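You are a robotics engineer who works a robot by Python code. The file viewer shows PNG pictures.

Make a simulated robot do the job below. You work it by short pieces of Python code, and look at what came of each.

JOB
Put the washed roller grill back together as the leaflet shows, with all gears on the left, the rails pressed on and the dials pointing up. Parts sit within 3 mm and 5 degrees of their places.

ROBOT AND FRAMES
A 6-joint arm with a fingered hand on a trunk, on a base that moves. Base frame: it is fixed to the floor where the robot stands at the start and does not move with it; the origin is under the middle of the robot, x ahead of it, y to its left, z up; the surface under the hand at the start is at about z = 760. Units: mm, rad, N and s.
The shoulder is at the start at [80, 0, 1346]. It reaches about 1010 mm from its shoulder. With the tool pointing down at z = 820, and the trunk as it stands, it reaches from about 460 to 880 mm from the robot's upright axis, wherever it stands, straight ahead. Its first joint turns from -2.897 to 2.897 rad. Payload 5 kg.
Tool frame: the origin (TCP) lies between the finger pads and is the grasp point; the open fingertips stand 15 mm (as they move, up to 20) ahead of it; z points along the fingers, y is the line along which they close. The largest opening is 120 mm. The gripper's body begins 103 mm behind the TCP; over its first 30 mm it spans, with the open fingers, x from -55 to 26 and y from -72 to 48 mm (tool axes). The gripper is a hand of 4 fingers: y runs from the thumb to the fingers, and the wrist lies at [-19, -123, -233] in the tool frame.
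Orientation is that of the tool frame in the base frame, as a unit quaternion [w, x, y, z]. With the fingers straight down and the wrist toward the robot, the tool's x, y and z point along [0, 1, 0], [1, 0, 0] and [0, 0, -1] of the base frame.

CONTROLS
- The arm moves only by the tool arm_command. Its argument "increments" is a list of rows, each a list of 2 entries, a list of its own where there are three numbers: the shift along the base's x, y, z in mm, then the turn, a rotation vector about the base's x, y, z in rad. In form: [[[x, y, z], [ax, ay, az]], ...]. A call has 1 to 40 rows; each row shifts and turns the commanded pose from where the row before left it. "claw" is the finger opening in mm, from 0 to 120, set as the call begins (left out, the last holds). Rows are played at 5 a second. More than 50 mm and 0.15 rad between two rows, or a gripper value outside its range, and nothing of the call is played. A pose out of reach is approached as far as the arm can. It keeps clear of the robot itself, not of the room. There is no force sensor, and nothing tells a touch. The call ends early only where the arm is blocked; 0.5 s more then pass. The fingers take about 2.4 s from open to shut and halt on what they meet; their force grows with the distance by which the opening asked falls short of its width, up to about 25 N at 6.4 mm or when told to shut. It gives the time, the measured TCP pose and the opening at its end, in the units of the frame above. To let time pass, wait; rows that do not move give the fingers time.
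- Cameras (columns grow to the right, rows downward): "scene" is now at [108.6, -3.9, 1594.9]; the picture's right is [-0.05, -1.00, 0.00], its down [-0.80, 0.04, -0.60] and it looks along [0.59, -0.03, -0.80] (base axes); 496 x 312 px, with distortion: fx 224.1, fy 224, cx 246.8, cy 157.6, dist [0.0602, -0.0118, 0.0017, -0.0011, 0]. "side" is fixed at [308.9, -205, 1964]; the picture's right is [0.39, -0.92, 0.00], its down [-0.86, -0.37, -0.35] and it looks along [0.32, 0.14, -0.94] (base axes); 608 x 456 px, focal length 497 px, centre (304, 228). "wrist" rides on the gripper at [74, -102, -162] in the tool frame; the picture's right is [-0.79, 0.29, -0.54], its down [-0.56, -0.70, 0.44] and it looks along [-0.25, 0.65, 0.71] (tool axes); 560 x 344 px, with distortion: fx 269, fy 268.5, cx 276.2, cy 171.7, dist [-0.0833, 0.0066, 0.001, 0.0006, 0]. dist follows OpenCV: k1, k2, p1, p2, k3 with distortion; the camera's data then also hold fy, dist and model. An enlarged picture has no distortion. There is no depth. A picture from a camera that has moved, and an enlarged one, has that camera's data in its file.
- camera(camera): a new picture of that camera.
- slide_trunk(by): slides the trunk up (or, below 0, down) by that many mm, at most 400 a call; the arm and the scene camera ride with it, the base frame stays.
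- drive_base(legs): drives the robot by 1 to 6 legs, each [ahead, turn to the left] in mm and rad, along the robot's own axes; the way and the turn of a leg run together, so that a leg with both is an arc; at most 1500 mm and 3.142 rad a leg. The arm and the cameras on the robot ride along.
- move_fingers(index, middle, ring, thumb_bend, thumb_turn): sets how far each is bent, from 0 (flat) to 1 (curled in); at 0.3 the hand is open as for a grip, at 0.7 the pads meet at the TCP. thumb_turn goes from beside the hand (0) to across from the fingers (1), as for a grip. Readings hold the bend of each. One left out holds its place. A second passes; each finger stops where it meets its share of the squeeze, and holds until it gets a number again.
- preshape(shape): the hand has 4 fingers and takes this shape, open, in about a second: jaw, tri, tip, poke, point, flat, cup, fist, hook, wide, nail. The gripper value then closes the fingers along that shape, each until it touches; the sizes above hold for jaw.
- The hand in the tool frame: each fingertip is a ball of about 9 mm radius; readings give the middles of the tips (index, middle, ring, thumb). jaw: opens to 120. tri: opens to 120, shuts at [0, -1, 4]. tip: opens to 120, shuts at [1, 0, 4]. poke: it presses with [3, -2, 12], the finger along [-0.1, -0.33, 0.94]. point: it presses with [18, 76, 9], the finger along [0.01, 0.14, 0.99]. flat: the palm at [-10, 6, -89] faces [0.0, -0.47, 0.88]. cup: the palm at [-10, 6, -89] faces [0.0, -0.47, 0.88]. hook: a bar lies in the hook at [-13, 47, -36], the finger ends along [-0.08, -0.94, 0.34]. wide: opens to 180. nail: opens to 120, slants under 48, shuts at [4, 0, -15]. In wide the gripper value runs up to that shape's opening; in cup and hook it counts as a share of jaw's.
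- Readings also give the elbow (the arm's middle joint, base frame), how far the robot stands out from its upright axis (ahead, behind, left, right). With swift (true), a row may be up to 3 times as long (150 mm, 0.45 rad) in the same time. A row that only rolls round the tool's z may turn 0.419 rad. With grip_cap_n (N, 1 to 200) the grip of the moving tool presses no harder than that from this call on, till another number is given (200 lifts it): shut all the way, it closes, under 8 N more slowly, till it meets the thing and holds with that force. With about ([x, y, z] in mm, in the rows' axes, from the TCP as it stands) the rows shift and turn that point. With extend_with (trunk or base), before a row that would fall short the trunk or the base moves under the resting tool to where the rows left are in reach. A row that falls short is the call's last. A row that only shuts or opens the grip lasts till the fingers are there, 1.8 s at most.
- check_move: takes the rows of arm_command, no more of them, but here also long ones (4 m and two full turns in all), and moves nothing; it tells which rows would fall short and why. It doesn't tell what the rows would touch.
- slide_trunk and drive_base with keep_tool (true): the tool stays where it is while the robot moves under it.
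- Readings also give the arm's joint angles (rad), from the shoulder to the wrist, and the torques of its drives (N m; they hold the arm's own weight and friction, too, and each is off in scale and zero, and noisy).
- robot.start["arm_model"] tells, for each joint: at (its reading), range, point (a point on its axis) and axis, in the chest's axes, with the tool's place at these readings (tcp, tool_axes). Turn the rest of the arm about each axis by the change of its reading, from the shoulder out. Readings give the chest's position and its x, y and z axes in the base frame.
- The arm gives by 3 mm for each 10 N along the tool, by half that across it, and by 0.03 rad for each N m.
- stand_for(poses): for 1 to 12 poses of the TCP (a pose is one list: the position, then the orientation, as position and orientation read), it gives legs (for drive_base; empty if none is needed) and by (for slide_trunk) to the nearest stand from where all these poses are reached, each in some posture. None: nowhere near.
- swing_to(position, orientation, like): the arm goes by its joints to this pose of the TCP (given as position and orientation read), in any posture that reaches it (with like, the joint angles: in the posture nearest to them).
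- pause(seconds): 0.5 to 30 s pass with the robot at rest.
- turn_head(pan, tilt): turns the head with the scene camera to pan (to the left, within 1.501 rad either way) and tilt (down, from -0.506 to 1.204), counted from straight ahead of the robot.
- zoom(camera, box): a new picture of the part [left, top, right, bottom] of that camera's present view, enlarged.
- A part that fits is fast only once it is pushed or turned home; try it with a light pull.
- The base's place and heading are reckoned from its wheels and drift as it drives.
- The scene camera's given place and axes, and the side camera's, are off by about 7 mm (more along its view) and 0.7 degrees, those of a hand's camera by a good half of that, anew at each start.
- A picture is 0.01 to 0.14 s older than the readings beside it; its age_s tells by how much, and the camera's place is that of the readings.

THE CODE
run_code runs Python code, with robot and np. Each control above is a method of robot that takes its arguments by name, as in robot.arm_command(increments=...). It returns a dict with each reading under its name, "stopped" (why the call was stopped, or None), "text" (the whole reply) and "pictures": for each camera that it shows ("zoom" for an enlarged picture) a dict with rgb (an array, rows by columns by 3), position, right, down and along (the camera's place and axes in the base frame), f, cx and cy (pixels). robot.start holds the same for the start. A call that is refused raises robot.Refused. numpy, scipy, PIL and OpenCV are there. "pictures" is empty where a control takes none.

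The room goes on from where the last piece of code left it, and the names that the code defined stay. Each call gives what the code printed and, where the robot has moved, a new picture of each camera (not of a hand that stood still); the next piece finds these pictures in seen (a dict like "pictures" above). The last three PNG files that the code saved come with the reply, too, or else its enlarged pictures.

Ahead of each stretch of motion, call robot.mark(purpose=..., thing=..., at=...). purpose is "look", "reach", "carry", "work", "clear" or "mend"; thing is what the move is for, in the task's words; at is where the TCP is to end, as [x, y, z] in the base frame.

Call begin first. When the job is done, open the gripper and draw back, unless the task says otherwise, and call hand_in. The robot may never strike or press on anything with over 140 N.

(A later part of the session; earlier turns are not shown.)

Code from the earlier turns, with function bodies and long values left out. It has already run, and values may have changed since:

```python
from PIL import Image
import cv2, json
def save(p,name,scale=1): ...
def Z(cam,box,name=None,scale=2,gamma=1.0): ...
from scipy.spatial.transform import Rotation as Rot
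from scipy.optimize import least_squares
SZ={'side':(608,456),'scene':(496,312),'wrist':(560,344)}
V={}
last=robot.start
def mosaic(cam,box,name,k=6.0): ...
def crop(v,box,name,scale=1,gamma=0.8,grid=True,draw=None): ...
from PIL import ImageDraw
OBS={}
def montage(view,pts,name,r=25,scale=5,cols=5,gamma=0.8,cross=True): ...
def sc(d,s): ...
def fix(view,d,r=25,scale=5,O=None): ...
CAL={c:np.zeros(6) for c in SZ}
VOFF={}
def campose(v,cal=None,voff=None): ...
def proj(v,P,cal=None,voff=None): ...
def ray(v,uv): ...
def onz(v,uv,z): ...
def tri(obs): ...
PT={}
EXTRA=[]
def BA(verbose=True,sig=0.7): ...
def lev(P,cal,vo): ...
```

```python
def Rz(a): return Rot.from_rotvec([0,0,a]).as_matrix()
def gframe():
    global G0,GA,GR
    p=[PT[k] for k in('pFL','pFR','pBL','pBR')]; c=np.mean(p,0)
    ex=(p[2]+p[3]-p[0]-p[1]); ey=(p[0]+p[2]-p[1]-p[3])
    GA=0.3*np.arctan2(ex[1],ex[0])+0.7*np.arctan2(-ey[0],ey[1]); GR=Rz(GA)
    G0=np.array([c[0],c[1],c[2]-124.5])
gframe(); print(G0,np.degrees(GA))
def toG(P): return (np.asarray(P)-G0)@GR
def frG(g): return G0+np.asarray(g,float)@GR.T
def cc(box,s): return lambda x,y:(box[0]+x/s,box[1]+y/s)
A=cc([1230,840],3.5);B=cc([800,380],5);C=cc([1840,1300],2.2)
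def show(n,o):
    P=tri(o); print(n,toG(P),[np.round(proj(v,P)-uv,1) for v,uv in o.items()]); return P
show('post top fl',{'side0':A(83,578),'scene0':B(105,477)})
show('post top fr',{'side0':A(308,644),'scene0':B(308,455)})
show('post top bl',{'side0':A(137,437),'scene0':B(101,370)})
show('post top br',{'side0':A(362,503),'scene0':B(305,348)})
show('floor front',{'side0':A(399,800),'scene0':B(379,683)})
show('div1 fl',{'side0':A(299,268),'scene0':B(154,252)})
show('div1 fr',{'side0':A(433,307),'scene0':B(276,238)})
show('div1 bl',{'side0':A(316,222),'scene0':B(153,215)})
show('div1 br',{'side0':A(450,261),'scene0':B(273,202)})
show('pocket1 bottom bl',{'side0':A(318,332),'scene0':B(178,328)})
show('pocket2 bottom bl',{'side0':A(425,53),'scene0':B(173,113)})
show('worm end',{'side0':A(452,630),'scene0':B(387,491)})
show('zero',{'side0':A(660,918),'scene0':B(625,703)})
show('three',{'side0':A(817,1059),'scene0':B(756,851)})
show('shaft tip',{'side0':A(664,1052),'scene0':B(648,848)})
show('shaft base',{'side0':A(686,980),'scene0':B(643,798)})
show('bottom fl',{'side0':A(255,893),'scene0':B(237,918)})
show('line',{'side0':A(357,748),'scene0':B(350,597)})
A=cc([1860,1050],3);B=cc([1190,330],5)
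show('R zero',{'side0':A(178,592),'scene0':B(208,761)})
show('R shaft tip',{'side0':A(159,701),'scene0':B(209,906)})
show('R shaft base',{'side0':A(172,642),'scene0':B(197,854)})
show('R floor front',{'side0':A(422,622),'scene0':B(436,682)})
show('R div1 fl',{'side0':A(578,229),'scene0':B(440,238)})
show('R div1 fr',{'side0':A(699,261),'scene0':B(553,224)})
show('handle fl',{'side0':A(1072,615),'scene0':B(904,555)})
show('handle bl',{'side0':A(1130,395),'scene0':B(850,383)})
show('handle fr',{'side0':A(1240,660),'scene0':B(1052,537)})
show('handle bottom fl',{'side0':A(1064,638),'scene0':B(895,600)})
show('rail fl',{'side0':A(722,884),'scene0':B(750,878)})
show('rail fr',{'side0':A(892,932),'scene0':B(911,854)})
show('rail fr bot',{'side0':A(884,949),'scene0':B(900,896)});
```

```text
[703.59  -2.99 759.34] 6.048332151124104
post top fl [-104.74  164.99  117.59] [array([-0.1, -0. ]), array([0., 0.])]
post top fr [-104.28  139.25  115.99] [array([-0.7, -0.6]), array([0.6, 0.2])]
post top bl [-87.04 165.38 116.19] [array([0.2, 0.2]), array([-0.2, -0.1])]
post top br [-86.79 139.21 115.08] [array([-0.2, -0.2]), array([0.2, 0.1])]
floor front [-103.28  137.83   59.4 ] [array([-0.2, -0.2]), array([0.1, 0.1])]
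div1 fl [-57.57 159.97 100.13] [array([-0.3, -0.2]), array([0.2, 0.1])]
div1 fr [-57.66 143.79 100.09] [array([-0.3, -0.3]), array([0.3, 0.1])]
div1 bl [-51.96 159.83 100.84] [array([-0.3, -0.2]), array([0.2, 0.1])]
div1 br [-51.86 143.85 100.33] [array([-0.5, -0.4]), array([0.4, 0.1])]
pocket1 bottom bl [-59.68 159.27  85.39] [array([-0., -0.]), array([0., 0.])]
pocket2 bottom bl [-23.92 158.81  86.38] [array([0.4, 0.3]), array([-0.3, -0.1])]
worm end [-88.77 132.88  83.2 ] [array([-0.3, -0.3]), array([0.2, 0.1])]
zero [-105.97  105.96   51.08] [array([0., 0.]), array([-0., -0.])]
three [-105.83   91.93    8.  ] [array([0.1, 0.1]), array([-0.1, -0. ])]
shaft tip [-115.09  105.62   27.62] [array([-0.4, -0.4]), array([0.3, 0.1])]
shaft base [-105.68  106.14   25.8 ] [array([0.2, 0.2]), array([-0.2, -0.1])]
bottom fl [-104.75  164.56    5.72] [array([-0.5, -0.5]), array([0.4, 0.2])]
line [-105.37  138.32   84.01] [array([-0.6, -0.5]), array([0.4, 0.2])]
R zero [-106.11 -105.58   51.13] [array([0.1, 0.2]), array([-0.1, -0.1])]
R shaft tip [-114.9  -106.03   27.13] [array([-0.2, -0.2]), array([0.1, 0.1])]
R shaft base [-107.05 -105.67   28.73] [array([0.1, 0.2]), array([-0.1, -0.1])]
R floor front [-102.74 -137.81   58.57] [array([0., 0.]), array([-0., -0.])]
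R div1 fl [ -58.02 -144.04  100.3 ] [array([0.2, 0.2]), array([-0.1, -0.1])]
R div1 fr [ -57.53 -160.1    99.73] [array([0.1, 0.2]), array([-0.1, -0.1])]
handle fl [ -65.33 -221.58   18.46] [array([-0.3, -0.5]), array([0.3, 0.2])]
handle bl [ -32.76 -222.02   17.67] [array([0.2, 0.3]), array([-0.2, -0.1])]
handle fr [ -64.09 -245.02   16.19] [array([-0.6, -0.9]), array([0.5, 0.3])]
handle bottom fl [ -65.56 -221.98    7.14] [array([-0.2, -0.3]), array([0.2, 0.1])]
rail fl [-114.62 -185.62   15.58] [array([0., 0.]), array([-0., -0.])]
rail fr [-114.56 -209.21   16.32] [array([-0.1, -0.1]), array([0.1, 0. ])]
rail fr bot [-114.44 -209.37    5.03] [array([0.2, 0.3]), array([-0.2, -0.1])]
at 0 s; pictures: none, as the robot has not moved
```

```python
def ortho(view,c,w,h,res,name=None,R=None,gamma=0.8,grid=10,draw=None):
    # plane through c; picture up = R[:,0], picture left = R[:,1]
    v=V[view]; R=np.eye(3) if R is None else R
    W,H=int(w*res),int(h*res)
    jj,ii=np.meshgrid(np.arange(W)+.5,np.arange(H)+.5)
    P=np.asarray(c,float)+((H/2-ii)/res)[...,None]*R[:,0]+((W/2-jj)/res)[...,None]*R[:,1]
    uv=proj(v,P).astype(np.float32)-0.5
    a=cv2.remap(v['rgb'],uv[...,0],uv[...,1],cv2.INTER_CUBIC)
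    im=Image.fromarray((255*(a/255.)**gamma).astype(np.uint8)); d=ImageDraw.Draw(im)
    if grid:
        for y in np.arange(-(w//2//grid)*grid,w/2,grid):
            X=W/2-y*res; d.line([X,0,X,7],fill=(255,255,0)); d.text((X+1,7),f'{y:.0f}',fill=(255,255,0))
        for x in np.arange(-(h//2//grid)*grid,h/2,grid):
            Y=H/2-x*res; d.line([0,Y,7,Y],fill=(255,255,0)); d.text((9,Y-5),f'{x:.0f}',fill=(255,255,0))
    if draw: draw(d,lambda Q:np.stack([W/2-((np.asarray(Q)-c)@R[:,1])*res,H/2-((np.asarray(Q)-c)@R[:,0])*res],-1))
    if name: im.save(name)
    return im
def hcat(ims,name=None,cols=None):
    cols=cols or len(ims); w=max(i.width for i in ims); h=max(i.height for i in ims)
    o=Image.new('RGB',(w*cols,h*((len(ims)+cols-1)//cols)))
    for k,i in enumerate(ims): o.paste(i,((k%cols)*w,(k//cols)*h))
    if name: o.save(name)
    return o
hcat([ortho(v,frG([-50,-330,18]),260,320,3,R=GR,grid=20) for v in('side0','scene0')],'a.png')
hcat([ortho(v,frG([0,s*152,100.5]),50,230,5,R=GR) for s in (1,-1) for v in('side0','scene0')],'b.png')
crop('scene0',[1400,480,1730,600],'c.png',4.5);
```

```text
at 0 s; pictures: a.png, b.png, c.png
```

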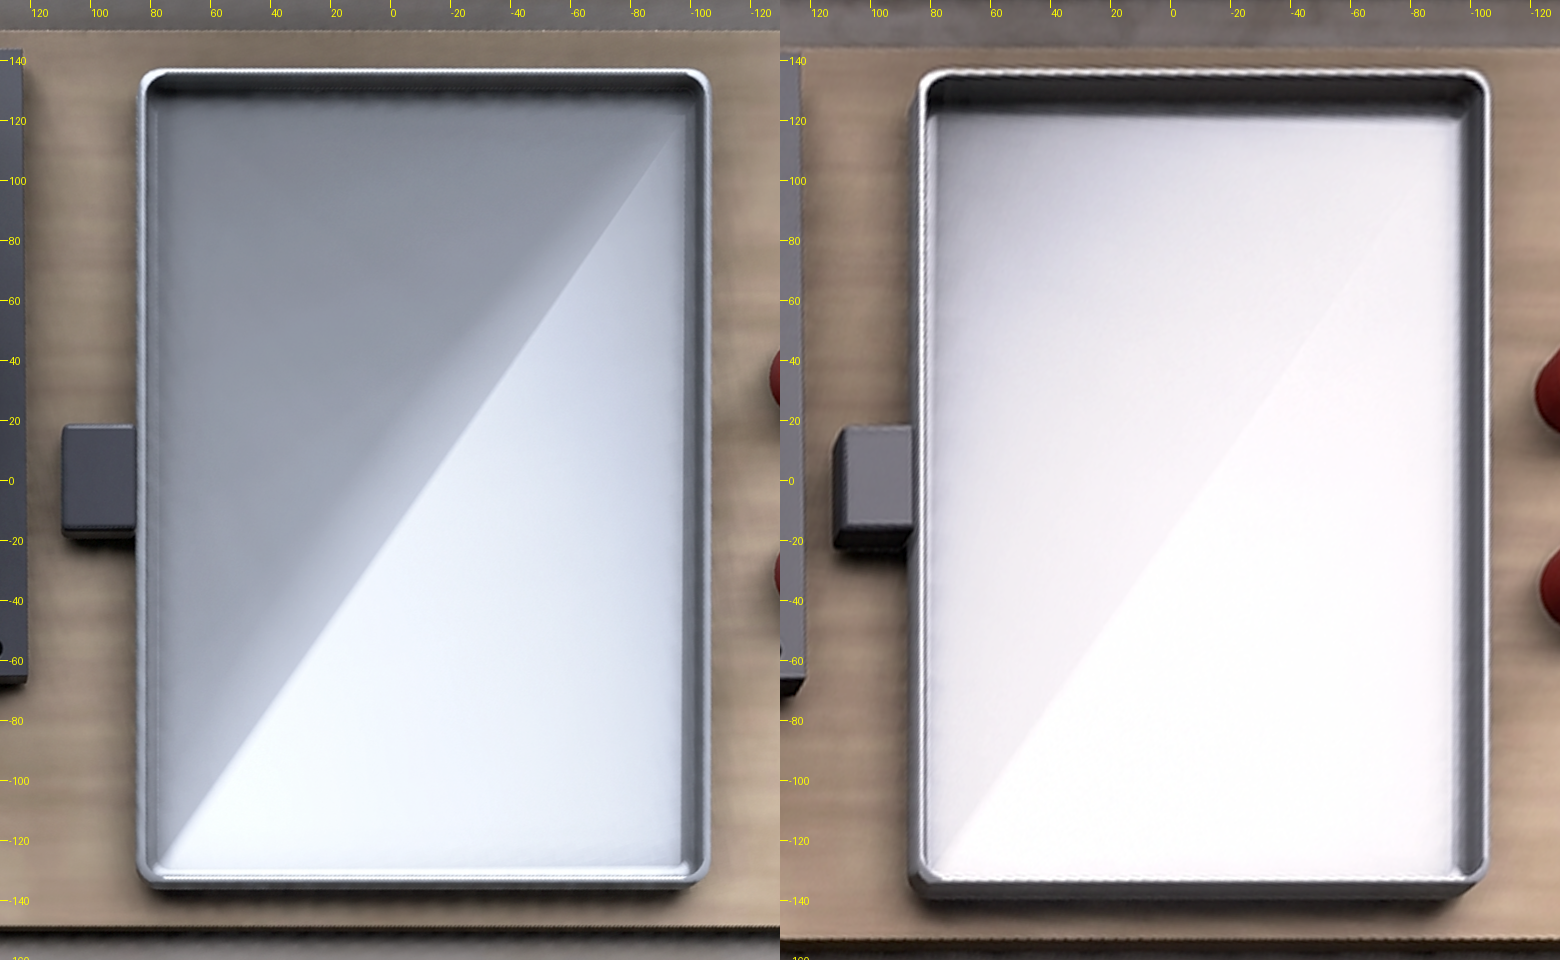

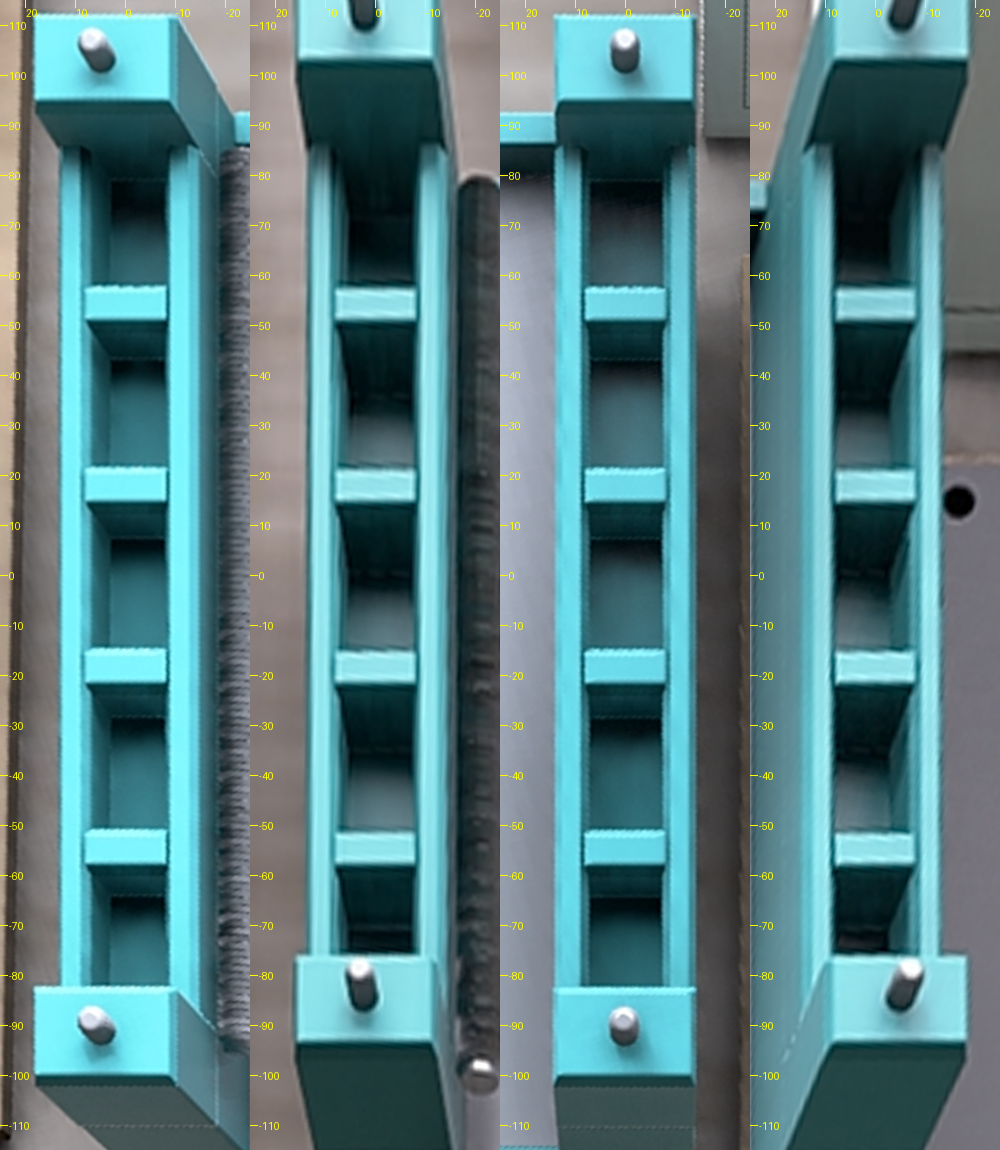

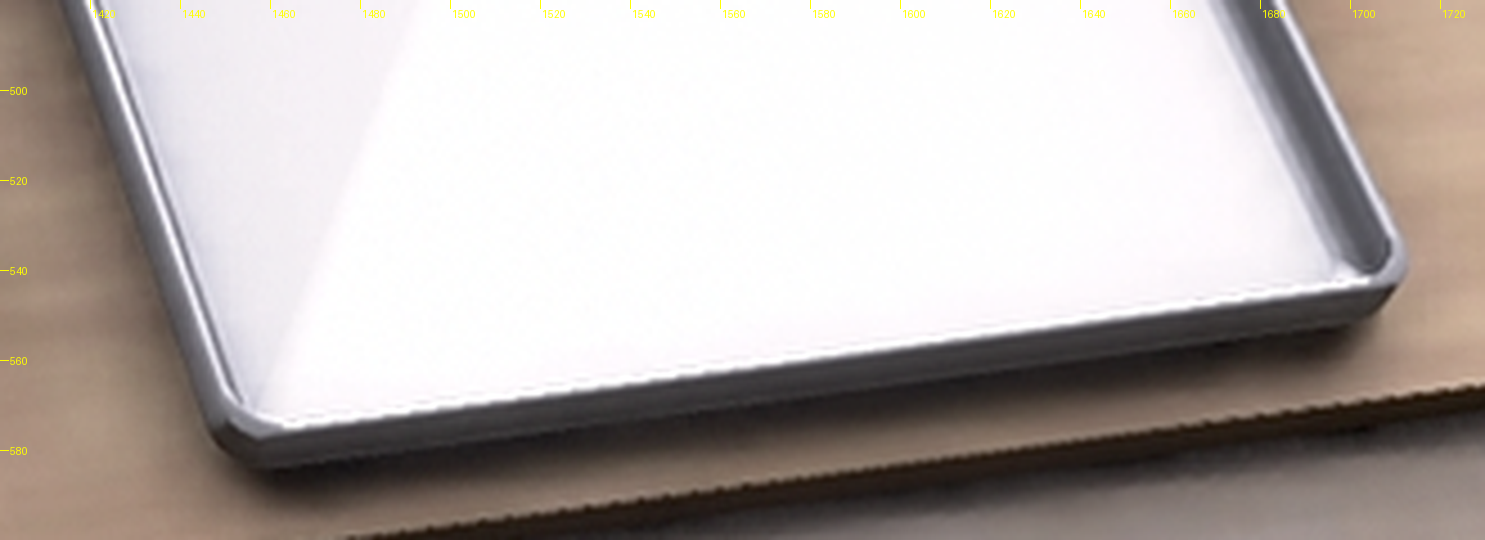

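```python
AM=robot.start['arm_model']; q0=np.array(AM['at']); QR=np.array(AM['range']); JP=np.array(AM['point']); JA=np.array(AM['axis'])
print(JP,JA)
TA=np.array(AM['tool_axes']).T; TP=np.array(AM['tcp'])
def fk(q,full=False):
    R=np.eye(3); t=np.zeros(3); pts=[]; axs=[]
    for i in range(7):
        pts.append(R@JP[i]+t); axs.append(R@JA[i])
        if i==2: continue
        Ri=Rot.from_rotvec(JA[i]/np.linalg.norm(JA[i])*(q[i]-q0[i])).as_matrix()
        t=R@(JP[i]-Ri@JP[i])+t; R=R@Ri
    return (R@TP+t,R@TA,np.array(pts),np.array(axs)) if full else (R@TP+t,R@TA)
IDX=[0,1,3,4,5,6]
def ik(p,R,qs,chest=None,it=60):
    c=np.array(last['chest position']) if chest is None else np.asarray(chest,float)
    q=np.array(qs,float); pt=np.asarray(p)-c
    for _ in range(it):
        a,Ra,pts,axs=fk(q,True); e=np.concatenate([(pt-a)/300,Rot.from_matrix(R@Ra.T).as_rotvec()])
        if np.abs(e).max()<1e-4: break
        J=np.array([np.concatenate([np.cross(axs[i],a-pts[i])/300,axs[i]]) for i in IDX]).T
        dq=J.T@np.linalg.solve(J@J.T+1e-4*np.eye(6),e); dq*=min(1,0.3/np.abs(dq).max()); q[IDX]+=dq
    ok=np.abs(e).max()<2e-3
    m=min(min(q[i]-QR[i,0],QR[i,1]-q[i]) for i in IDX)
    return q,ok,m
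RD=np.array([[0,1,0],[1,0,0],[0,0,-1.]]).T
def Rdown(yaw): return Rz(yaw)@RD
def quat(R):
    x,y,z,w=Rot.from_matrix(R).as_quat(); return [w,x,y,z]
def q2R(q): return Rot.from_quat([q[1],q[2],q[3],q[0]]).as_matrix()
for ch in (1346,1500):
  for nm,g in dict(grillL=[0,152,110],grillR=[0,-152,110],farL=[-60,620,30],tray=[-49,-235,15],ins=[-310,0,75],rail2=[-30,-570,15]).items():
    p=frG(g); out=[]
    for sgn in(1,-1):
        q=ik(p,Rdown(GA),q0,[0,0,ch])[0]
        for a in range(0,200,15):
            q,ok,m=ik(p,Rdown(GA+sgn*np.radians(a)),q,[0,0,ch])
            out.append((sgn*a,round(m,2) if ok else None))
    print(ch,nm,p,' '.join(f'{a}:{m}' for a,m in sorted(set(out),key=lambda t:t[0])))
```

```text
[[  79.9   -0.2  105.1]
 [  79.9   -0.2    0.1]
 [ 134.3   61.6  -90.1]
 [ 280.2  227.4 -274.4]
 [ 346.1  302.3 -216.5]
 [ 444.9  414.6  -40.2]
 [ 487.   414.6  -96.1]] [[ 0.    0.   -1.  ]
 [ 0.75 -0.66  0.  ]
 [ 0.    0.    0.  ]
 [ 0.75 -0.66  0.  ]
 [ 0.43  0.49  0.76]
 [ 0.41 -0.85  0.31]
 [ 0.6   0.   -0.8 ]]
1346 grillL [687.57 148.17 869.34] -195:None -180:None -165:None -150:None -135:None -120:-0.02 -105:-0.01 -90:0.06 -75:0.15 -60:0.26 -45:0.37 -30:0.47 -15:0.55 0:0.6 15:0.6 30:0.56 45:0.49 60:0.41 75:0.32 90:0.23 105:0.16 120:0.15 135:None 150:None 165:None 180:None 195:None
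1346 grillR [ 719.6  -154.14  869.34] -195:None -180:None -165:None -150:None -135:0.15 -120:0.13 -105:0.2 -90:0.3 -75:0.4 -60:0.5 -45:0.59 -30:0.64 -15:0.65 0:0.62 15:0.56 30:0.48 45:0.4 60:0.33 75:0.31 90:None 105:None 120:None 135:None 150:None 165:None 180:None 195:None
1346 farL [578.59 607.24 789.34] -195:None -180:None -165:None -150:None -135:None -120:None -105:None -90:None -75:None -60:None -45:None -30:None -15:None 0:None 15:-0.09 30:-0.22 45:-0.2 60:-0.0 75:None 90:None 105:None 120:None 135:None 150:None 165:None 180:None 195:None
1346 tray [ 679.62 -241.84  774.34] -195:None -180:None -165:None -150:None -135:None -120:0.38 -105:0.44 -90:0.55 -75:0.66 -60:0.77 -45:0.85 -30:0.89 -15:0.87 0:0.81 15:0.72 30:0.63 45:0.57 60:None 75:None 90:None 105:None 120:None 135:None 150:None 165:None 180:None 195:None
1346 ins [395.31 -35.65 834.34] -195:-0.66 -180:-0.66 -165:-0.62 -150:-0.55 -135:-0.46 -120:-0.34 -105:-0.21 -90:-0.07 -75:0.1 -60:0.21 -45:0.17 -30:0.14 -15:0.14 0:0.16 15:0.2 30:0.26 45:0.13 60:-0.01 75:-0.14 90:-0.26 105:-0.37 120:-0.47 135:-0.56 150:-0.62 165:-0.65 180:-0.66 195:-0.72
1346 rail2 [ 733.81 -572.97  774.34] -195:None -180:None -165:None -150:None -135:None -120:None -105:None -90:None -75:None -60:None -45:None -30:None -15:None 0:None 15:None 30:None 45:None 60:None 75:None 90:None 105:None 120:None 135:None 150:None 165:None 180:None 195:None
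1500 grillL [687.57 148.17 869.34] -195:None -180:None -165:None -150:None -135:None -120:None -105:None -90:0.31 -75:0.52 -60:0.61 -45:0.73 -30:0.86 -15:0.96 0:1.02 15:1.02 30:0.97 45:0.88 60:0.78 75:0.69 90:None 105:None 120:None 135:None 150:None 165:None 180:None 195:None
1500 grillR [ 719.6  -154.14  869.34] -195:None -180:None -165:None -150:None -135:None -120:None -105:None -90:0.68 -75:0.78 -60:0.89 -45:1.0 -30:1.07 -15:1.08 0:1.04 15:0.93 30:0.73 45:0.34 60:None 75:None 90:None 105:None 120:None 135:None 150:None 165:None 180:None 195:None
1500 farL [578.59 607.24 789.34] -195:None -180:None -165:None -150:None -135:None -120:None -105:None -90:None -75:None -60:None -45:None -30:None -15:None 0:None 15:None 30:None 45:None 60:None 75:None 90:None 105:None 120:None 135:None 150:None 165:None 180:None 195:None
1500 tray [ 679.62 -241.84  774.34] -195:None -180:None -165:None -150:None -135:None -120:None -105:None -90:None -75:0.5 -60:0.69 -45:0.76 -30:0.76 -15:0.69 0:0.52 15:None 30:None 45:None 60:None 75:None 90:None 105:None 120:None 135:None 150:None 165:None 180:None 195:None
1500 ins [395.31 -35.65 834.34] -195:-0.23 -180:-0.22 -165:-0.19 -150:-0.15 -135:-0.07 -120:0.02 -105:0.15 -90:0.3 -75:0.47 -60:0.63 -45:0.6 -30:0.57 -15:0.57 0:0.59 15:0.63 30:0.68 45:0.51 60:0.35 75:0.21 90:0.1 105:-0.0 120:-0.08 135:-0.15 150:-0.19 165:-0.21 180:-0.28 195:-0.52
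1500 rail2 [ 733.81 -572.97  774.34] -195:None -180:None -165:None -150:None -135:None -120:None -105:None -90:None -75:None -60:None -45:None -30:None -15:None 0:None 15:None 30:None 45:None 60:None 75:None 90:None 105:None 120:None 135:None 150:None 165:None 180:None 195:None
at 0 s; pictures: none, as the robot has not moved
```

```python
ZT=G0[2]
bp={1:(1243,1231),}
W0=dict(b1=(457,222),b2=(390,272),b3=(455,482),b4=(370,580),b5=(472,582),b6=(730,528),b7=(820,578),b8=(866,686))
BR={k:dict(p=onz('wrist0',np.array(v)/0.55,ZT+34)) for k,v in W0.items()}
BR['b9']=dict(p=onz('side0',np.array((537,347))/0.45,ZT+34)); BR['b10']=dict(p=onz('side0',np.array((616,217))/0.45,ZT+34))
for k in BR: print(k,BR[k]['p'])
ks=list(BR)
hcat([ortho(v,BR[k]['p'],60,60,5) for v in('wrist0','side0','scene0') for k in ks[:5]],'a.png',cols=5)
hcat([ortho(v,BR[k]['p'],60,60,5) for v in('wrist0','side0','scene0') for k in ks[5:]],'b.png',cols=5)
crop('wrist0',[620,360,900,600],'c.png',5);
```

```text
b1 [766.81 632.02 793.34]
b2 [719.42 636.25 793.34]
b3 [643.15 548.23 793.34]
b4 [587.49 549.9  793.34]
b5 [607.06 514.99 793.34]
b6 [697.27 421.21 793.34]
b7 [700.06 361.84 793.34]
b8 [658.99 312.33 793.34]
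b9 [688.73 249.23 793.34]
b10 [845.07 241.18 793.34]
at 0 s; pictures: a.png, b.png, c.png
```

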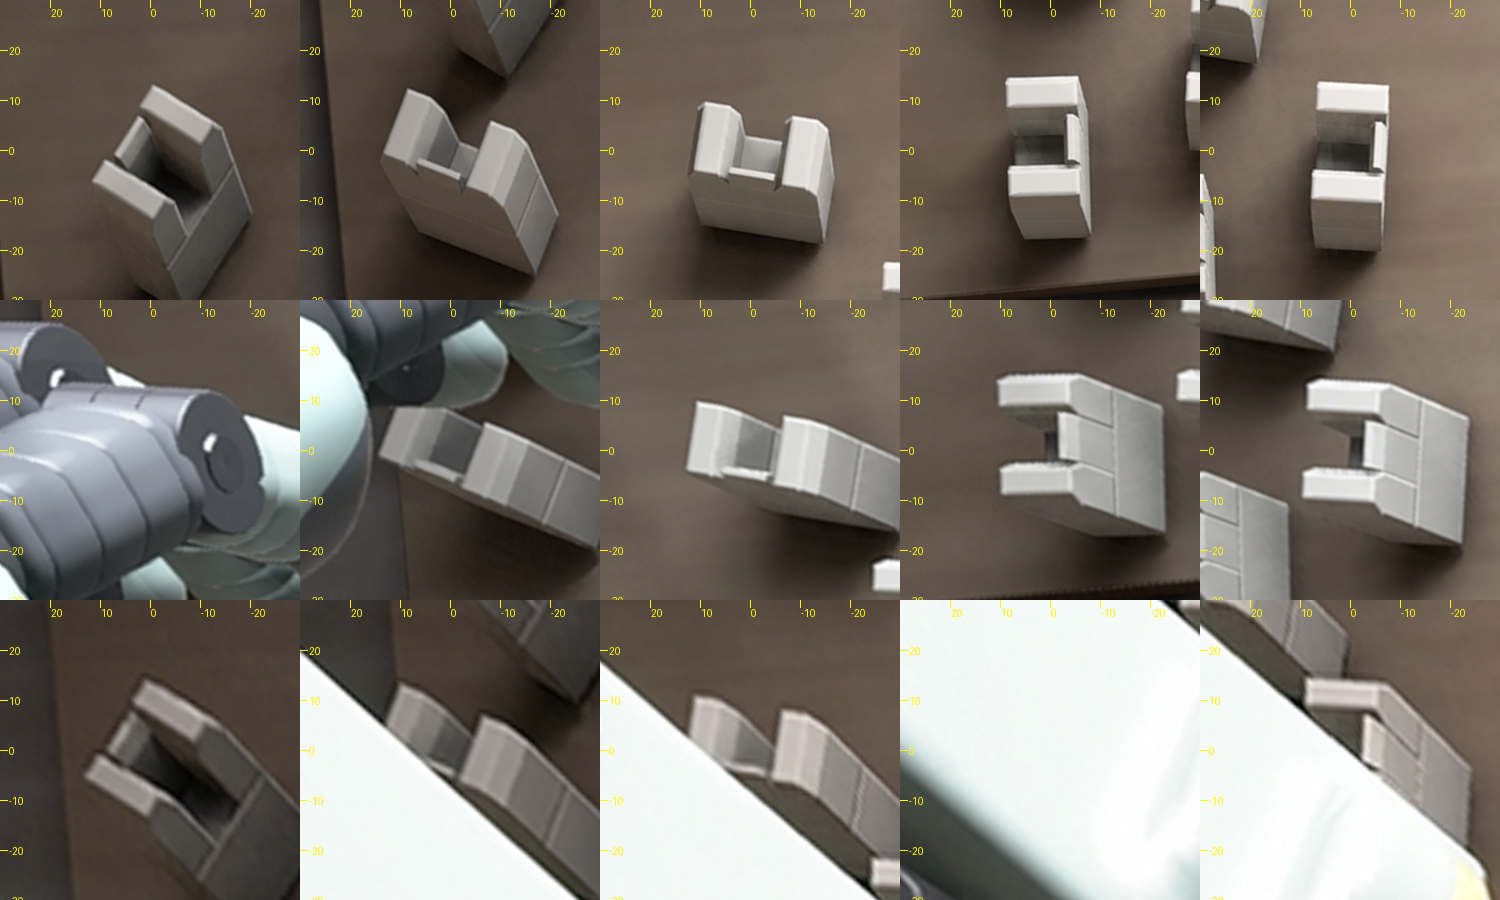

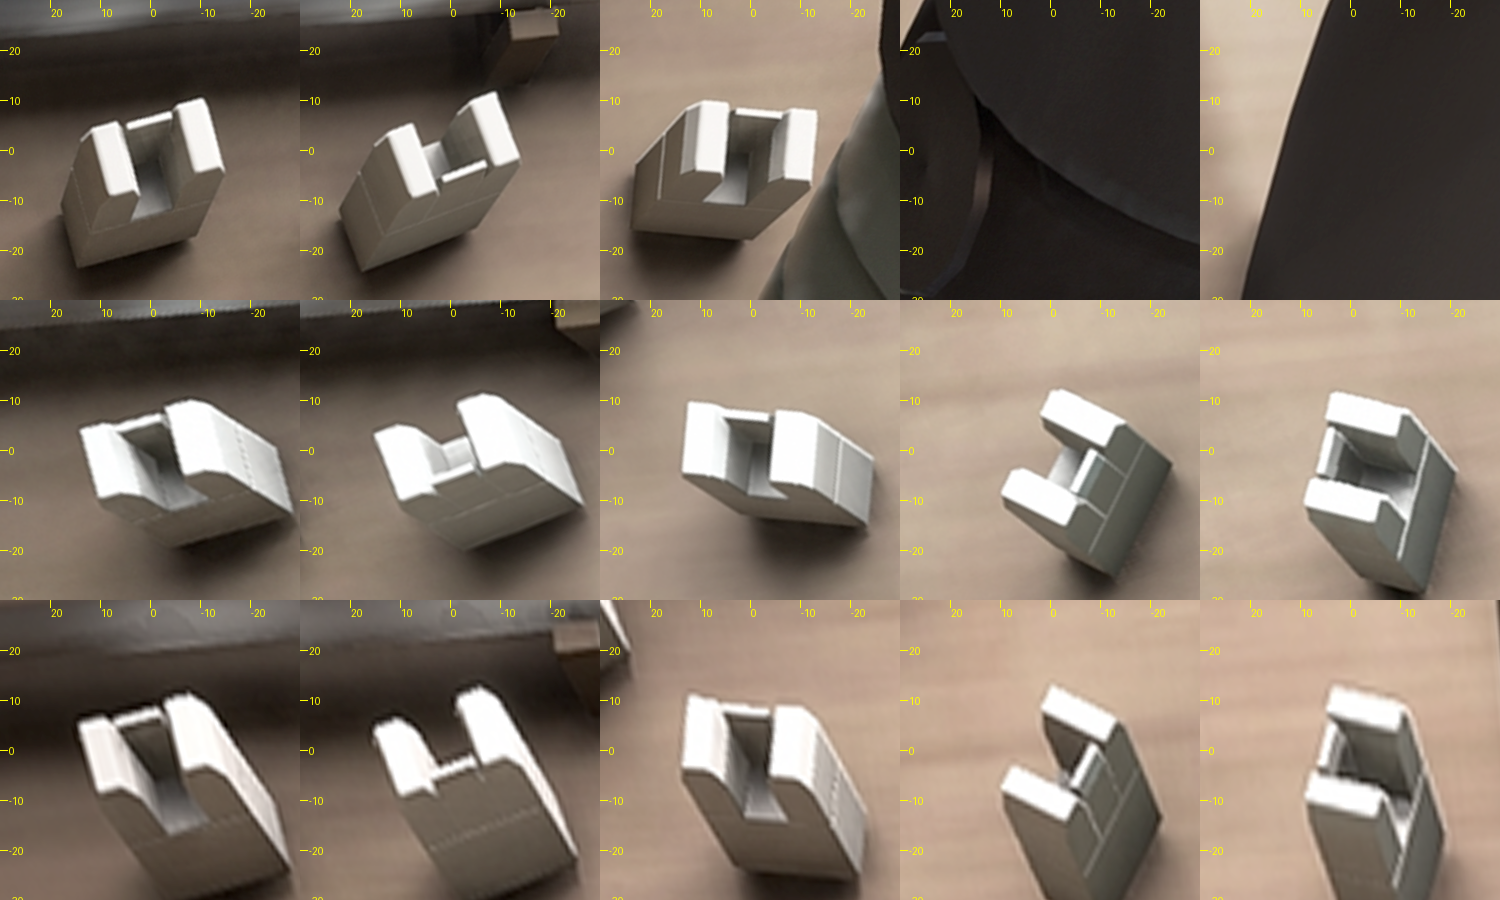

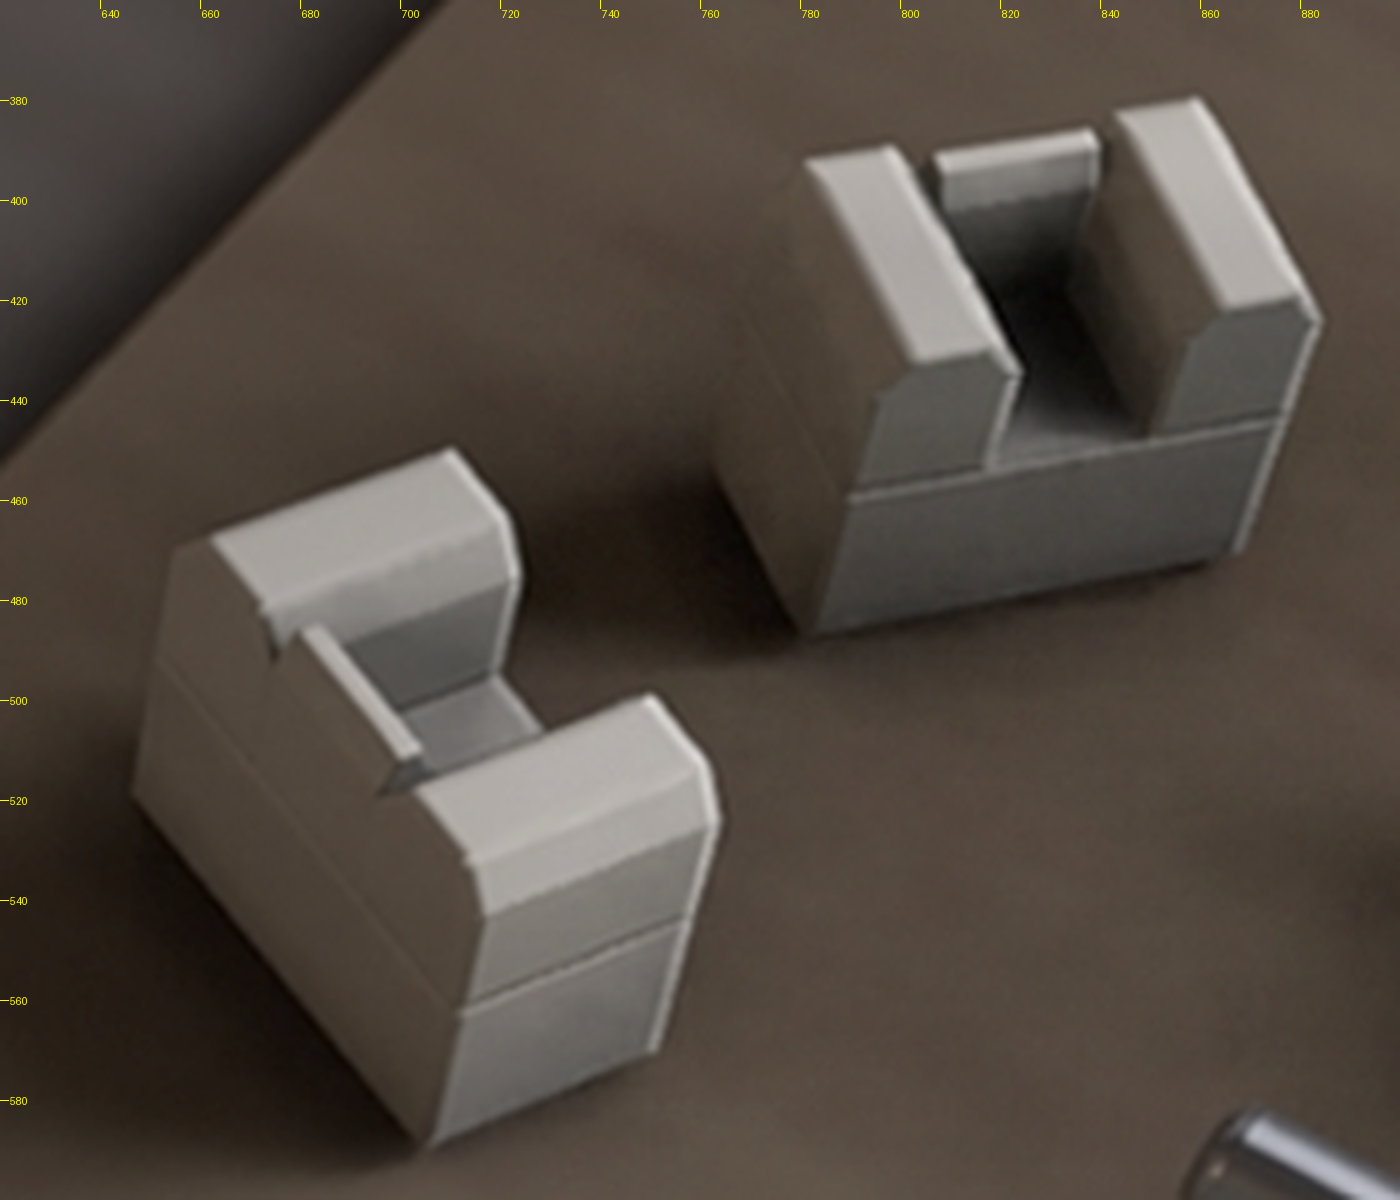

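```python
A=cc([620,360],5)
uv=np.array([A(*p) for p in [(213,538),(453,448),(507,517),(262,607),(412,785),(652,693),(708,765),(466,858),(487,915),(720,822),(462,1015),(692,918),(430,1148),(658,1048),(132,797),(521,575),(499,674)]])
def mod(x):
    px,py,a,L,T,H,Hb,s,c,cz=x; l=L/2;t=T/2;s=s/2
    # local x toward prong B (to the right when looking along +y), y to the open side
    P=np.array([[-l+c,-t,H],[-l+c,t,H],[-s-c,t,H],[-s-c,-t,H],[s+c,-t,H],[s+c,t,H],[l-c,t,H],[l-c,-t,H],[l,-t,H-cz],[l,t,H-cz],[l,-t,Hb],[l,t,Hb],[l,-t,0],[l,t,0],[-l,-t,0],[-s,t,H-cz],[-s,t,Hb]])
    return P@Rz(a).T+[px,py,ZT+4]
s=least_squares(lambda x:(proj('wrist0',mod(x))-uv).ravel(),[719,636,-1.9,26,14,31,16,9,1.5,3]); print(s.x,np.abs(s.fun).max())
# rollers
R0=np.array([PT['aL1'],PT['aR1']]); d=R0[0]-R0[1]; print(np.linalg.norm(d),np.degrees(np.arctan2(-d[0],d[1])),R0[:,2]-ZT, np.linalg.norm(PT['aR5']-PT['aR1'])/4)
c=R0.mean(0); ey=d/np.linalg.norm(d)
ims=[]
for v in('wrist0','side0','scene0'):
    p=campose(v)[1]; n=p-c; n-=ey*(n@ey); n/=np.linalg.norm(n); ex=np.cross(ey,n)
    ims.append(ortho(v,c,340,70,4.5,R=np.array([ex,ey,n]).T))
hcat(ims,'a.png',cols=1);
```

```text
[720.92 636.49  -1.94  26.49  13.85  30.26  15.84   9.06   1.9    3.51] 1.177987626781487
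309.31958071340324 4.998135359904283 [24.55 24.42] 44.41254452124167
at 0 s; pictures: a.png
```

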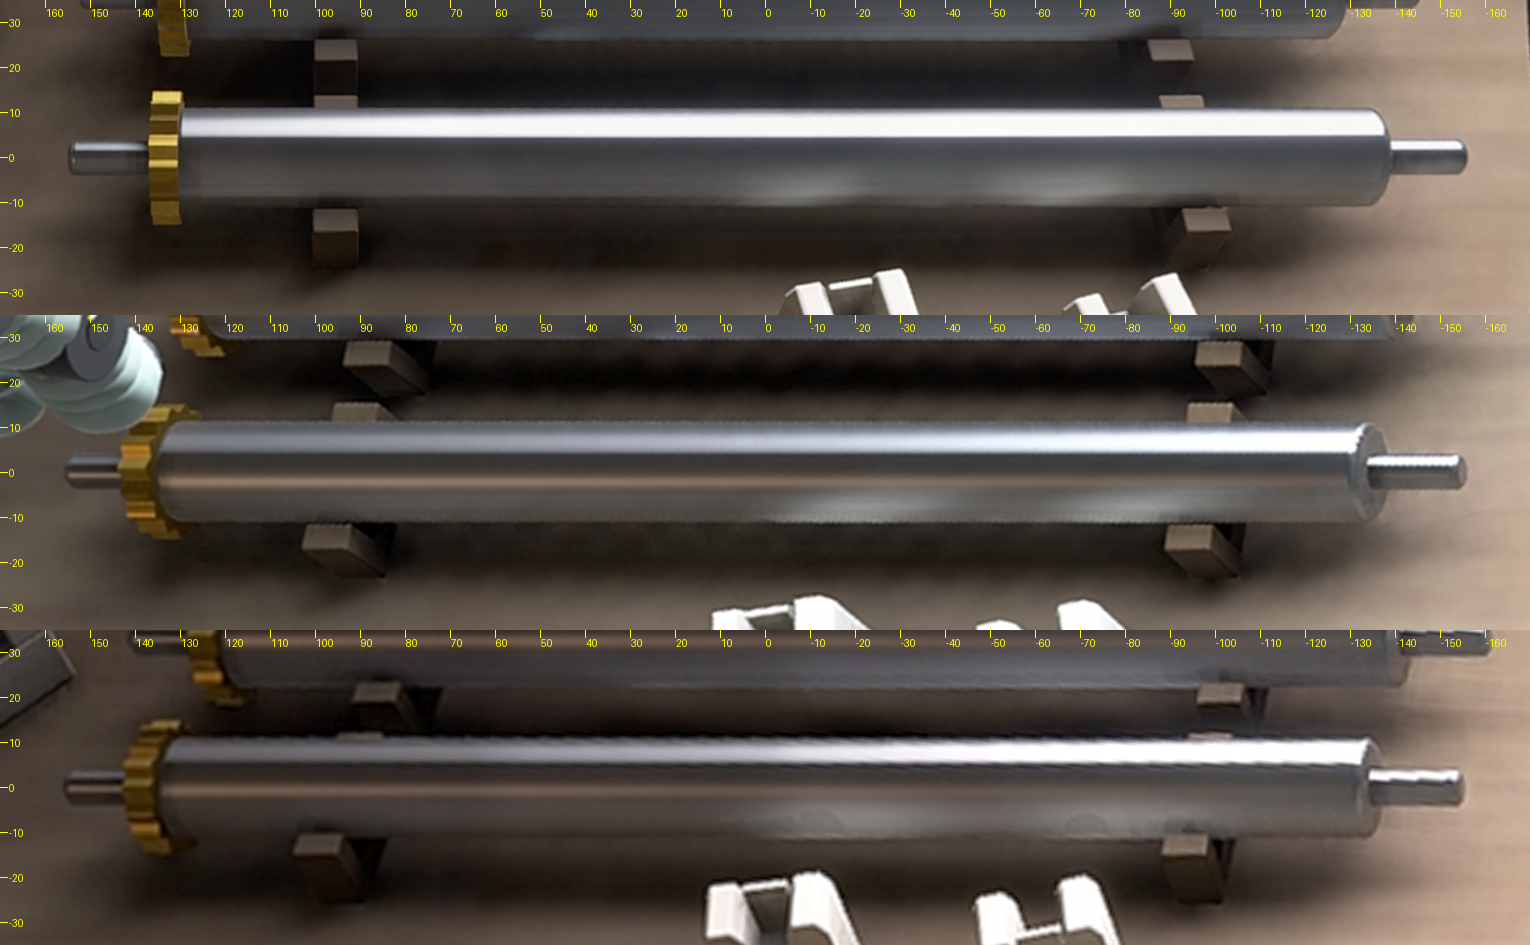

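```python
from scipy.spatial import ConvexHull
from scipy.ndimage import map_coordinates
class Model:
    def __init__(s,parts,step=1.0,skip=None):
        s.pl=[];E=[]
        for P in parts:
            P=np.array(P,float); h=ConvexHull(P); s.pl.append(np.unique(np.round(h.equations,6),axis=0))
            for i,(sim,nb) in enumerate(zip(h.simplices,h.neighbors)):
                for j in range(3):
                    if nb[j]>i and h.equations[i,:3]@h.equations[nb[j],:3]<0.999:
                        a,b=[sim[k] for k in range(3) if k!=j]; E.append((P[a],P[b]))
        pts=[];dr=[]
        for a,b in E:
            L=np.linalg.norm(b-a); n=max(1,int(L/step))
            for t in (np.arange(n)+.5)/n: pts.append(a+(b-a)*t); dr.append((b-a)/L)
        s.P=np.array(pts); s.D=np.array(dr)
        _,i=np.unique(np.round(s.P,1),axis=0,return_index=True); s.P=s.P[i]; s.D=s.D[i]
        if skip is not None: m=~skip(s.P); s.P=s.P[m]; s.D=s.D[m]
    def hidden(s,P,c,eps=0.08):
        hid=np.zeros(len(P),bool); d=c-P
        for pl in s.pl:
            a=P@pl[:,:3].T+pl[:,3]+eps; b=d@pl[:,:3].T
            with np.errstate(divide='ignore',invalid='ignore'):
                t=-a/b
            lo=np.where(b<0,t,0).max(1); hi=np.where(b>0,t,1).min(1)
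            hid|=(np.maximum(lo,0)<hi)&~((b==0)&(a>0)).any(1)
        return hid
def box(x0,x1,y0,y1,z0,z1): return [[x,y,z] for x in(x0,x1) for y in(y0,y1) for z in(z0,z1)]
def prismY(xz,y0,y1): return [[x,y,z] for x,z in xz for y in(y0,y1)]
def prismX(yz,x0,x1): return [[x,y,z] for y,z in yz for x in(x0,x1)]
BL,BT,BH=26.4,14.0,30.5
def bearing_model():
    l=BL/2;t=BT/2;H=BH;s=4.5;c=1.9;cz=3.5
    pr=[(s,16),(l,16),(l,H-cz),(l-c,H),(s+c,H),(s,H-cz)]
    return Model([box(-l,l,-t,t,0,16),prismY(pr,-t,t),prismY([(-x,z) for x,z in pr],-t,t),prismX([(-t,16),(-t+3,16),(-t+3,H-3),(-t+2,H),(-t+1,H),(-t,H-3)],-s,s)],0.7)
MB=bearing_model()
def visible(M,v,R,p,occ=()):
    c=campose(v)[1]; m=~M.hidden(M.P,(c-p)@R); Pw=M.P@R.T+p
    for o in occ:
        if callable(o): m&=~o(Pw,c)
        else: Mo,Ro,po=o; m&=~Mo.hidden((Pw-po)@Ro,(c-po)@Ro)
    uv=proj(v,Pw); h,w=V[v]['rgb'].shape[:2]
    return m&(uv[:,0]>3)&(uv[:,1]>3)&(uv[:,0]<w-3)&(uv[:,1]<h-3)
def efit(M,views,pose,x0,occ=(),rs=(3,2,1.2,.7,.5),prior=None,verbose=False):
    x=np.array(x0,float)
    for r in rs:
      for rep in range(2):
        R,p=pose(x); dat=[]
        for v in views:
            m=visible(M,v,R,p,occ)
            if m.sum()<5: continue
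            Pw=M.P[m]@R.T+p; uv=proj(v,Pw); d=proj(v,Pw+M.D[m]@R.T*0.5)-uv; d/=np.linalg.norm(d,axis=1)[:,None]+1e-9; n=np.stack([-d[:,1],d[:,0]],1)
            k=V[v]['f']/((p-campose(v)[1])@campose(v)[0][:,2])
            rr=max(r*k,1.5); ts=np.linspace(-rr,rr,25)
            lo=np.maximum(np.floor(uv.min(0)-rr-8).astype(int),0); hi=np.ceil(uv.max(0)+rr+8).astype(int)
            img=cv2.GaussianBlur(((V[v]['rgb'][lo[1]:hi[1],lo[0]:hi[0]]/255.)**0.7).astype(np.float32),(0,0),max(0.7,rr/8))
            def samp(o):
                acc=0
                for tt in(-1.5,0,1.5):
                    q=(uv[:,None]+n[:,None]*(ts+o)[None,:,None]+d[:,None]*tt-0.5-lo).astype(np.float32)
                    acc=acc+cv2.remap(img,q[...,0],q[...,1],cv2.INTER_LINEAR,borderMode=cv2.BORDER_REPLICATE)
                return acc/3
            g=np.linalg.norm(samp(.7)-samp(-.7),axis=2); gw=np.sqrt(g)*np.exp(-0.5*(ts/rr)**2*0.8)
            j=np.clip(gw.argmax(1),1,23); I=np.arange(len(j)); a,b,c=g[I,j-1],g[I,j],g[I,j+1]
            ok=(b>=a)&(b>=c); t=ts[j]+np.clip(0.5*(a-c)/(a-2*b+c-1e-9),-1,1)*(ts[1]-ts[0])
            w=np.sqrt(np.minimum(b/0.04,1))*ok*(b>0.008)
            dat.append((v,M.P[m],uv+n*t[:,None],n,w,k))
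        def res(y):
            R,p=pose(y); o=[((proj(v,P@R.T+p)-u)*n).sum(1)*w/k*min(1,k/3)**.5 for v,P,u,n,w,k in dat]
            if prior is not None: o.append((y-np.array(x0))/np.array(prior)*0.3)
            return np.concatenate(o)
        s=least_squares(res,x,loss='cauchy',f_scale=max(r/3,0.15),x_scale='jac'); x=s.x
    if verbose: print('med',np.median(np.abs(s.fun[s.fun!=0])).round(3),'n',(s.fun!=0).sum())
    return x
def overlay(items,v,name=None,size=420,margin=1.25,occ=(),centre=None,gamma=0.8):
    uvs=[proj(v,(M.P@R.T+p)[visible(M,v,R,p,occ)]) for M,R,p in items]; al=np.concatenate([proj(v,M.P@R.T+p) for M,R,p in items]) if centre is None else proj(v,centre)
    c=(al.min(0)+al.max(0))/2; h=(al.max(0)-al.min(0)).max()/2*margin+3
    def dr(d,f):
        for uv,col in zip(uvs,[(255,0,0),(255,255,0),(255,0,255),(0,255,0)]*5):
            for q in f(uv): d.ellipse([q[0]-.6,q[1]-.6,q[0]+.6,q[1]+.6],fill=col)
    b=[int(c[0]-h),int(c[1]-h)]; b+=[b[0]+int(2*h),b[1]+int(2*h)]
    return crop(v,b,name,size/int(2*h),draw=dr,gamma=gamma)
# direction of the open side (deg) and centre shift seen in the rectified views
ini=dict(b1=(-123,(-.3,-1.3)),b2=(-21,(1.5,.2)),b3=(-10,(1,-1)),b4=(90,(3,1.3)),b5=(89,(2,-.5)),b6=(-162,(1,0)),b7=(21,(1,1)),b8=(176,(1.5,0)),b9=(56,(-1.5,-1.3)),b10=(-105,(-1.3,-1.3)))
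def bpose(x): return Rz(x[2]-np.pi/2),np.array([x[0],x[1],ZT+4])
ims=[]
for k,(a,o) in ini.items():
    vs={'b1':['wrist0','scene0'],'b4':['wrist0','side0'],'b9':['side0','scene0'],'b10':['side0','scene0']}.get(k,['wrist0','side0']+(['scene0'] if k in('b6','b7','b8') else []))
    x=efit(MB,vs,bpose,[BR[k]['p'][0]+o[0],BR[k]['p'][1]+o[1],np.radians(a)],rs=(1.5,1,.7,.5),verbose=True); BR[k]['x']=x; BR[k]['vs']=vs
    print(k,x[:2],np.degrees(x[2]).round(1))
    ims+=[overlay([(MB,*bpose(x))],v,size=300) for v in vs[:2]]
hcat(ims,'a.png',cols=5);
```

```text
med 0.056 n 315
b1 [766.24 631.42] -122.3
med 0.046 n 301
b2 [720.64 636.42] -20.1
med 0.047 n 316
b3 [643.78 547.05] -9.5
med 0.054 n 289
b4 [589.75 551.3 ] 91.1
med 0.048 n 358
b5 [608.27 515.02] 86.4
med 0.046 n 323
b6 [697.6  420.03] -164.7
med 0.052 n 364
b7 [699.95 362.65] 19.8
med 0.052 n 296
b8 [660.55 311.31] 174.2
med 0.054 n 328
b9 [686.61 247.34] 60.0
med 0.044 n 276
b10 [843.34 239.94] -103.8
at 0 s; pictures: a.png
```

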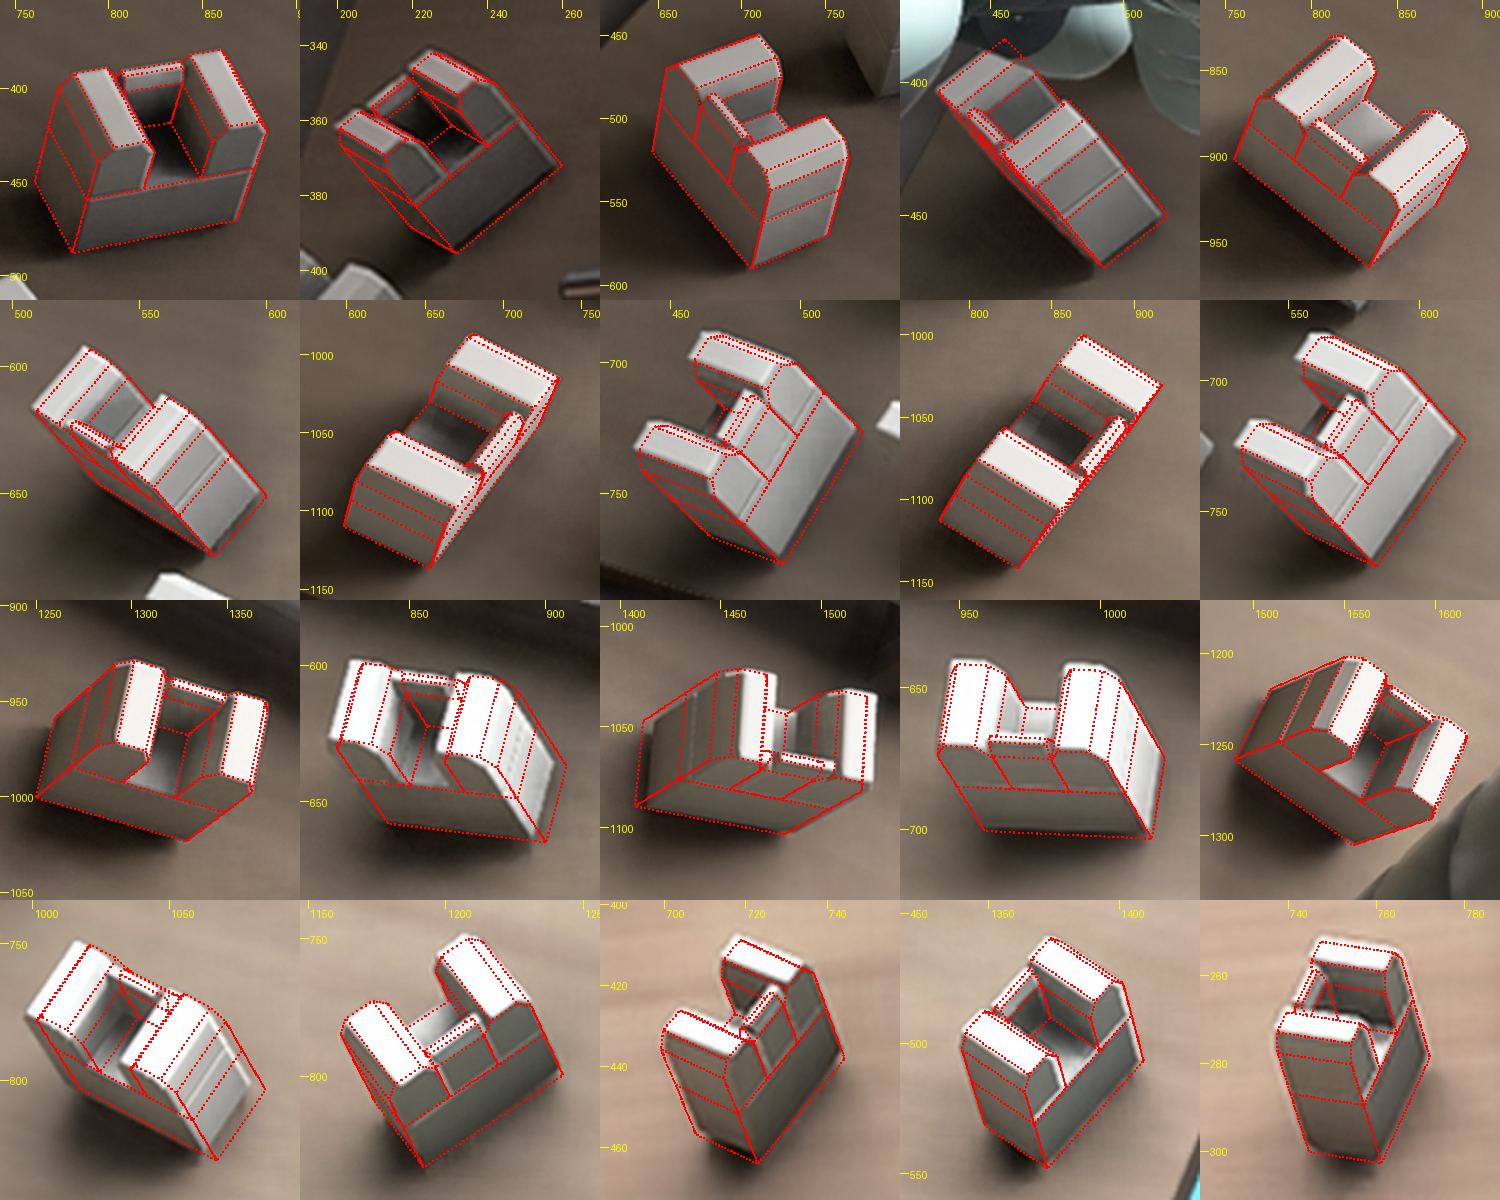

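```python
p=Z('side',[0,200,400,456],'a.png',2,0.5)
p=Z('scene',[20,160,440,312],'b.png',3,0.5)
for uv in[(300,525),(900,715),(1400,865)]: print(toG(onz('side0',np.array(uv)/0.45,ZT)))
s=robot.start['pictures']['side']
V['side_raw']=dict(cam='side',rgb=s['rgb'],f=s['f'],cx=s['cx'],cy=s['cy'],R0=V['side0']['R0'],p0=V['side0']['p0'],name='side_raw')
for z in(150,250,350): print(z,[onz('side_raw',uv,z) for uv in[(180,395),(228,388),(270,408),(310,455),(135,445)]])
# leaflet corners
for a,b in[((995,365),(867,184)),((1427,481),(1207,147))]:
    print(toG(tri({'side0':np.array(a)/0.45,'scene0':np.array(b)/0.7})))
print(toG(onz('side0',np.array((1073,79))/0.45,ZT+290)),toG(onz('side0',np.array((1073,79))/0.45,ZT+320)))
for a,b in[((756,160),(623,93)),((873,192),(722,85)),((792,70),(620,39))]:
    print('box',toG(tri({'side0':np.array(a)/0.45,'scene0':np.array(b)/0.7})))
```

```text
[-209.79  411.33    0.  ]
[-218.32 -172.79    0.  ]
[-218.03 -615.56    0.  ]
150 [array([206.84, 220.15, 150.  ]), array([291.88,  76.86, 150.  ]), array([288.58, -84.69, 150.  ]), array([ 205.73, -267.54,  150.  ]), array([  7.46, 284.9 , 150.  ])]
250 [array([212.47, 196.7 , 250.  ]), array([292.82,  61.3 , 250.  ]), array([289.7 , -91.34, 250.  ]), array([ 211.42, -264.11,  250.  ]), array([ 24.07, 257.88, 250.  ])]
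350 [array([218.09, 173.24, 350.  ]), array([293.76,  45.75, 350.  ]), array([290.82, -97.99, 350.  ]), array([ 217.1 , -260.68,  350.  ]), array([ 40.69, 230.85, 350.  ])]
[ 135.03 -169.16    2.16]
[ 133.5  -589.89    4.25]
[ 264.84 -167.92  290.  ] [ 242.59 -167.65  320.  ]
box [236.27 103.2   91.05]
box [238.8  -12.31  85.03]
box [355.97 103.32  73.22]
at 0 s; pictures: a.png, b.png
```

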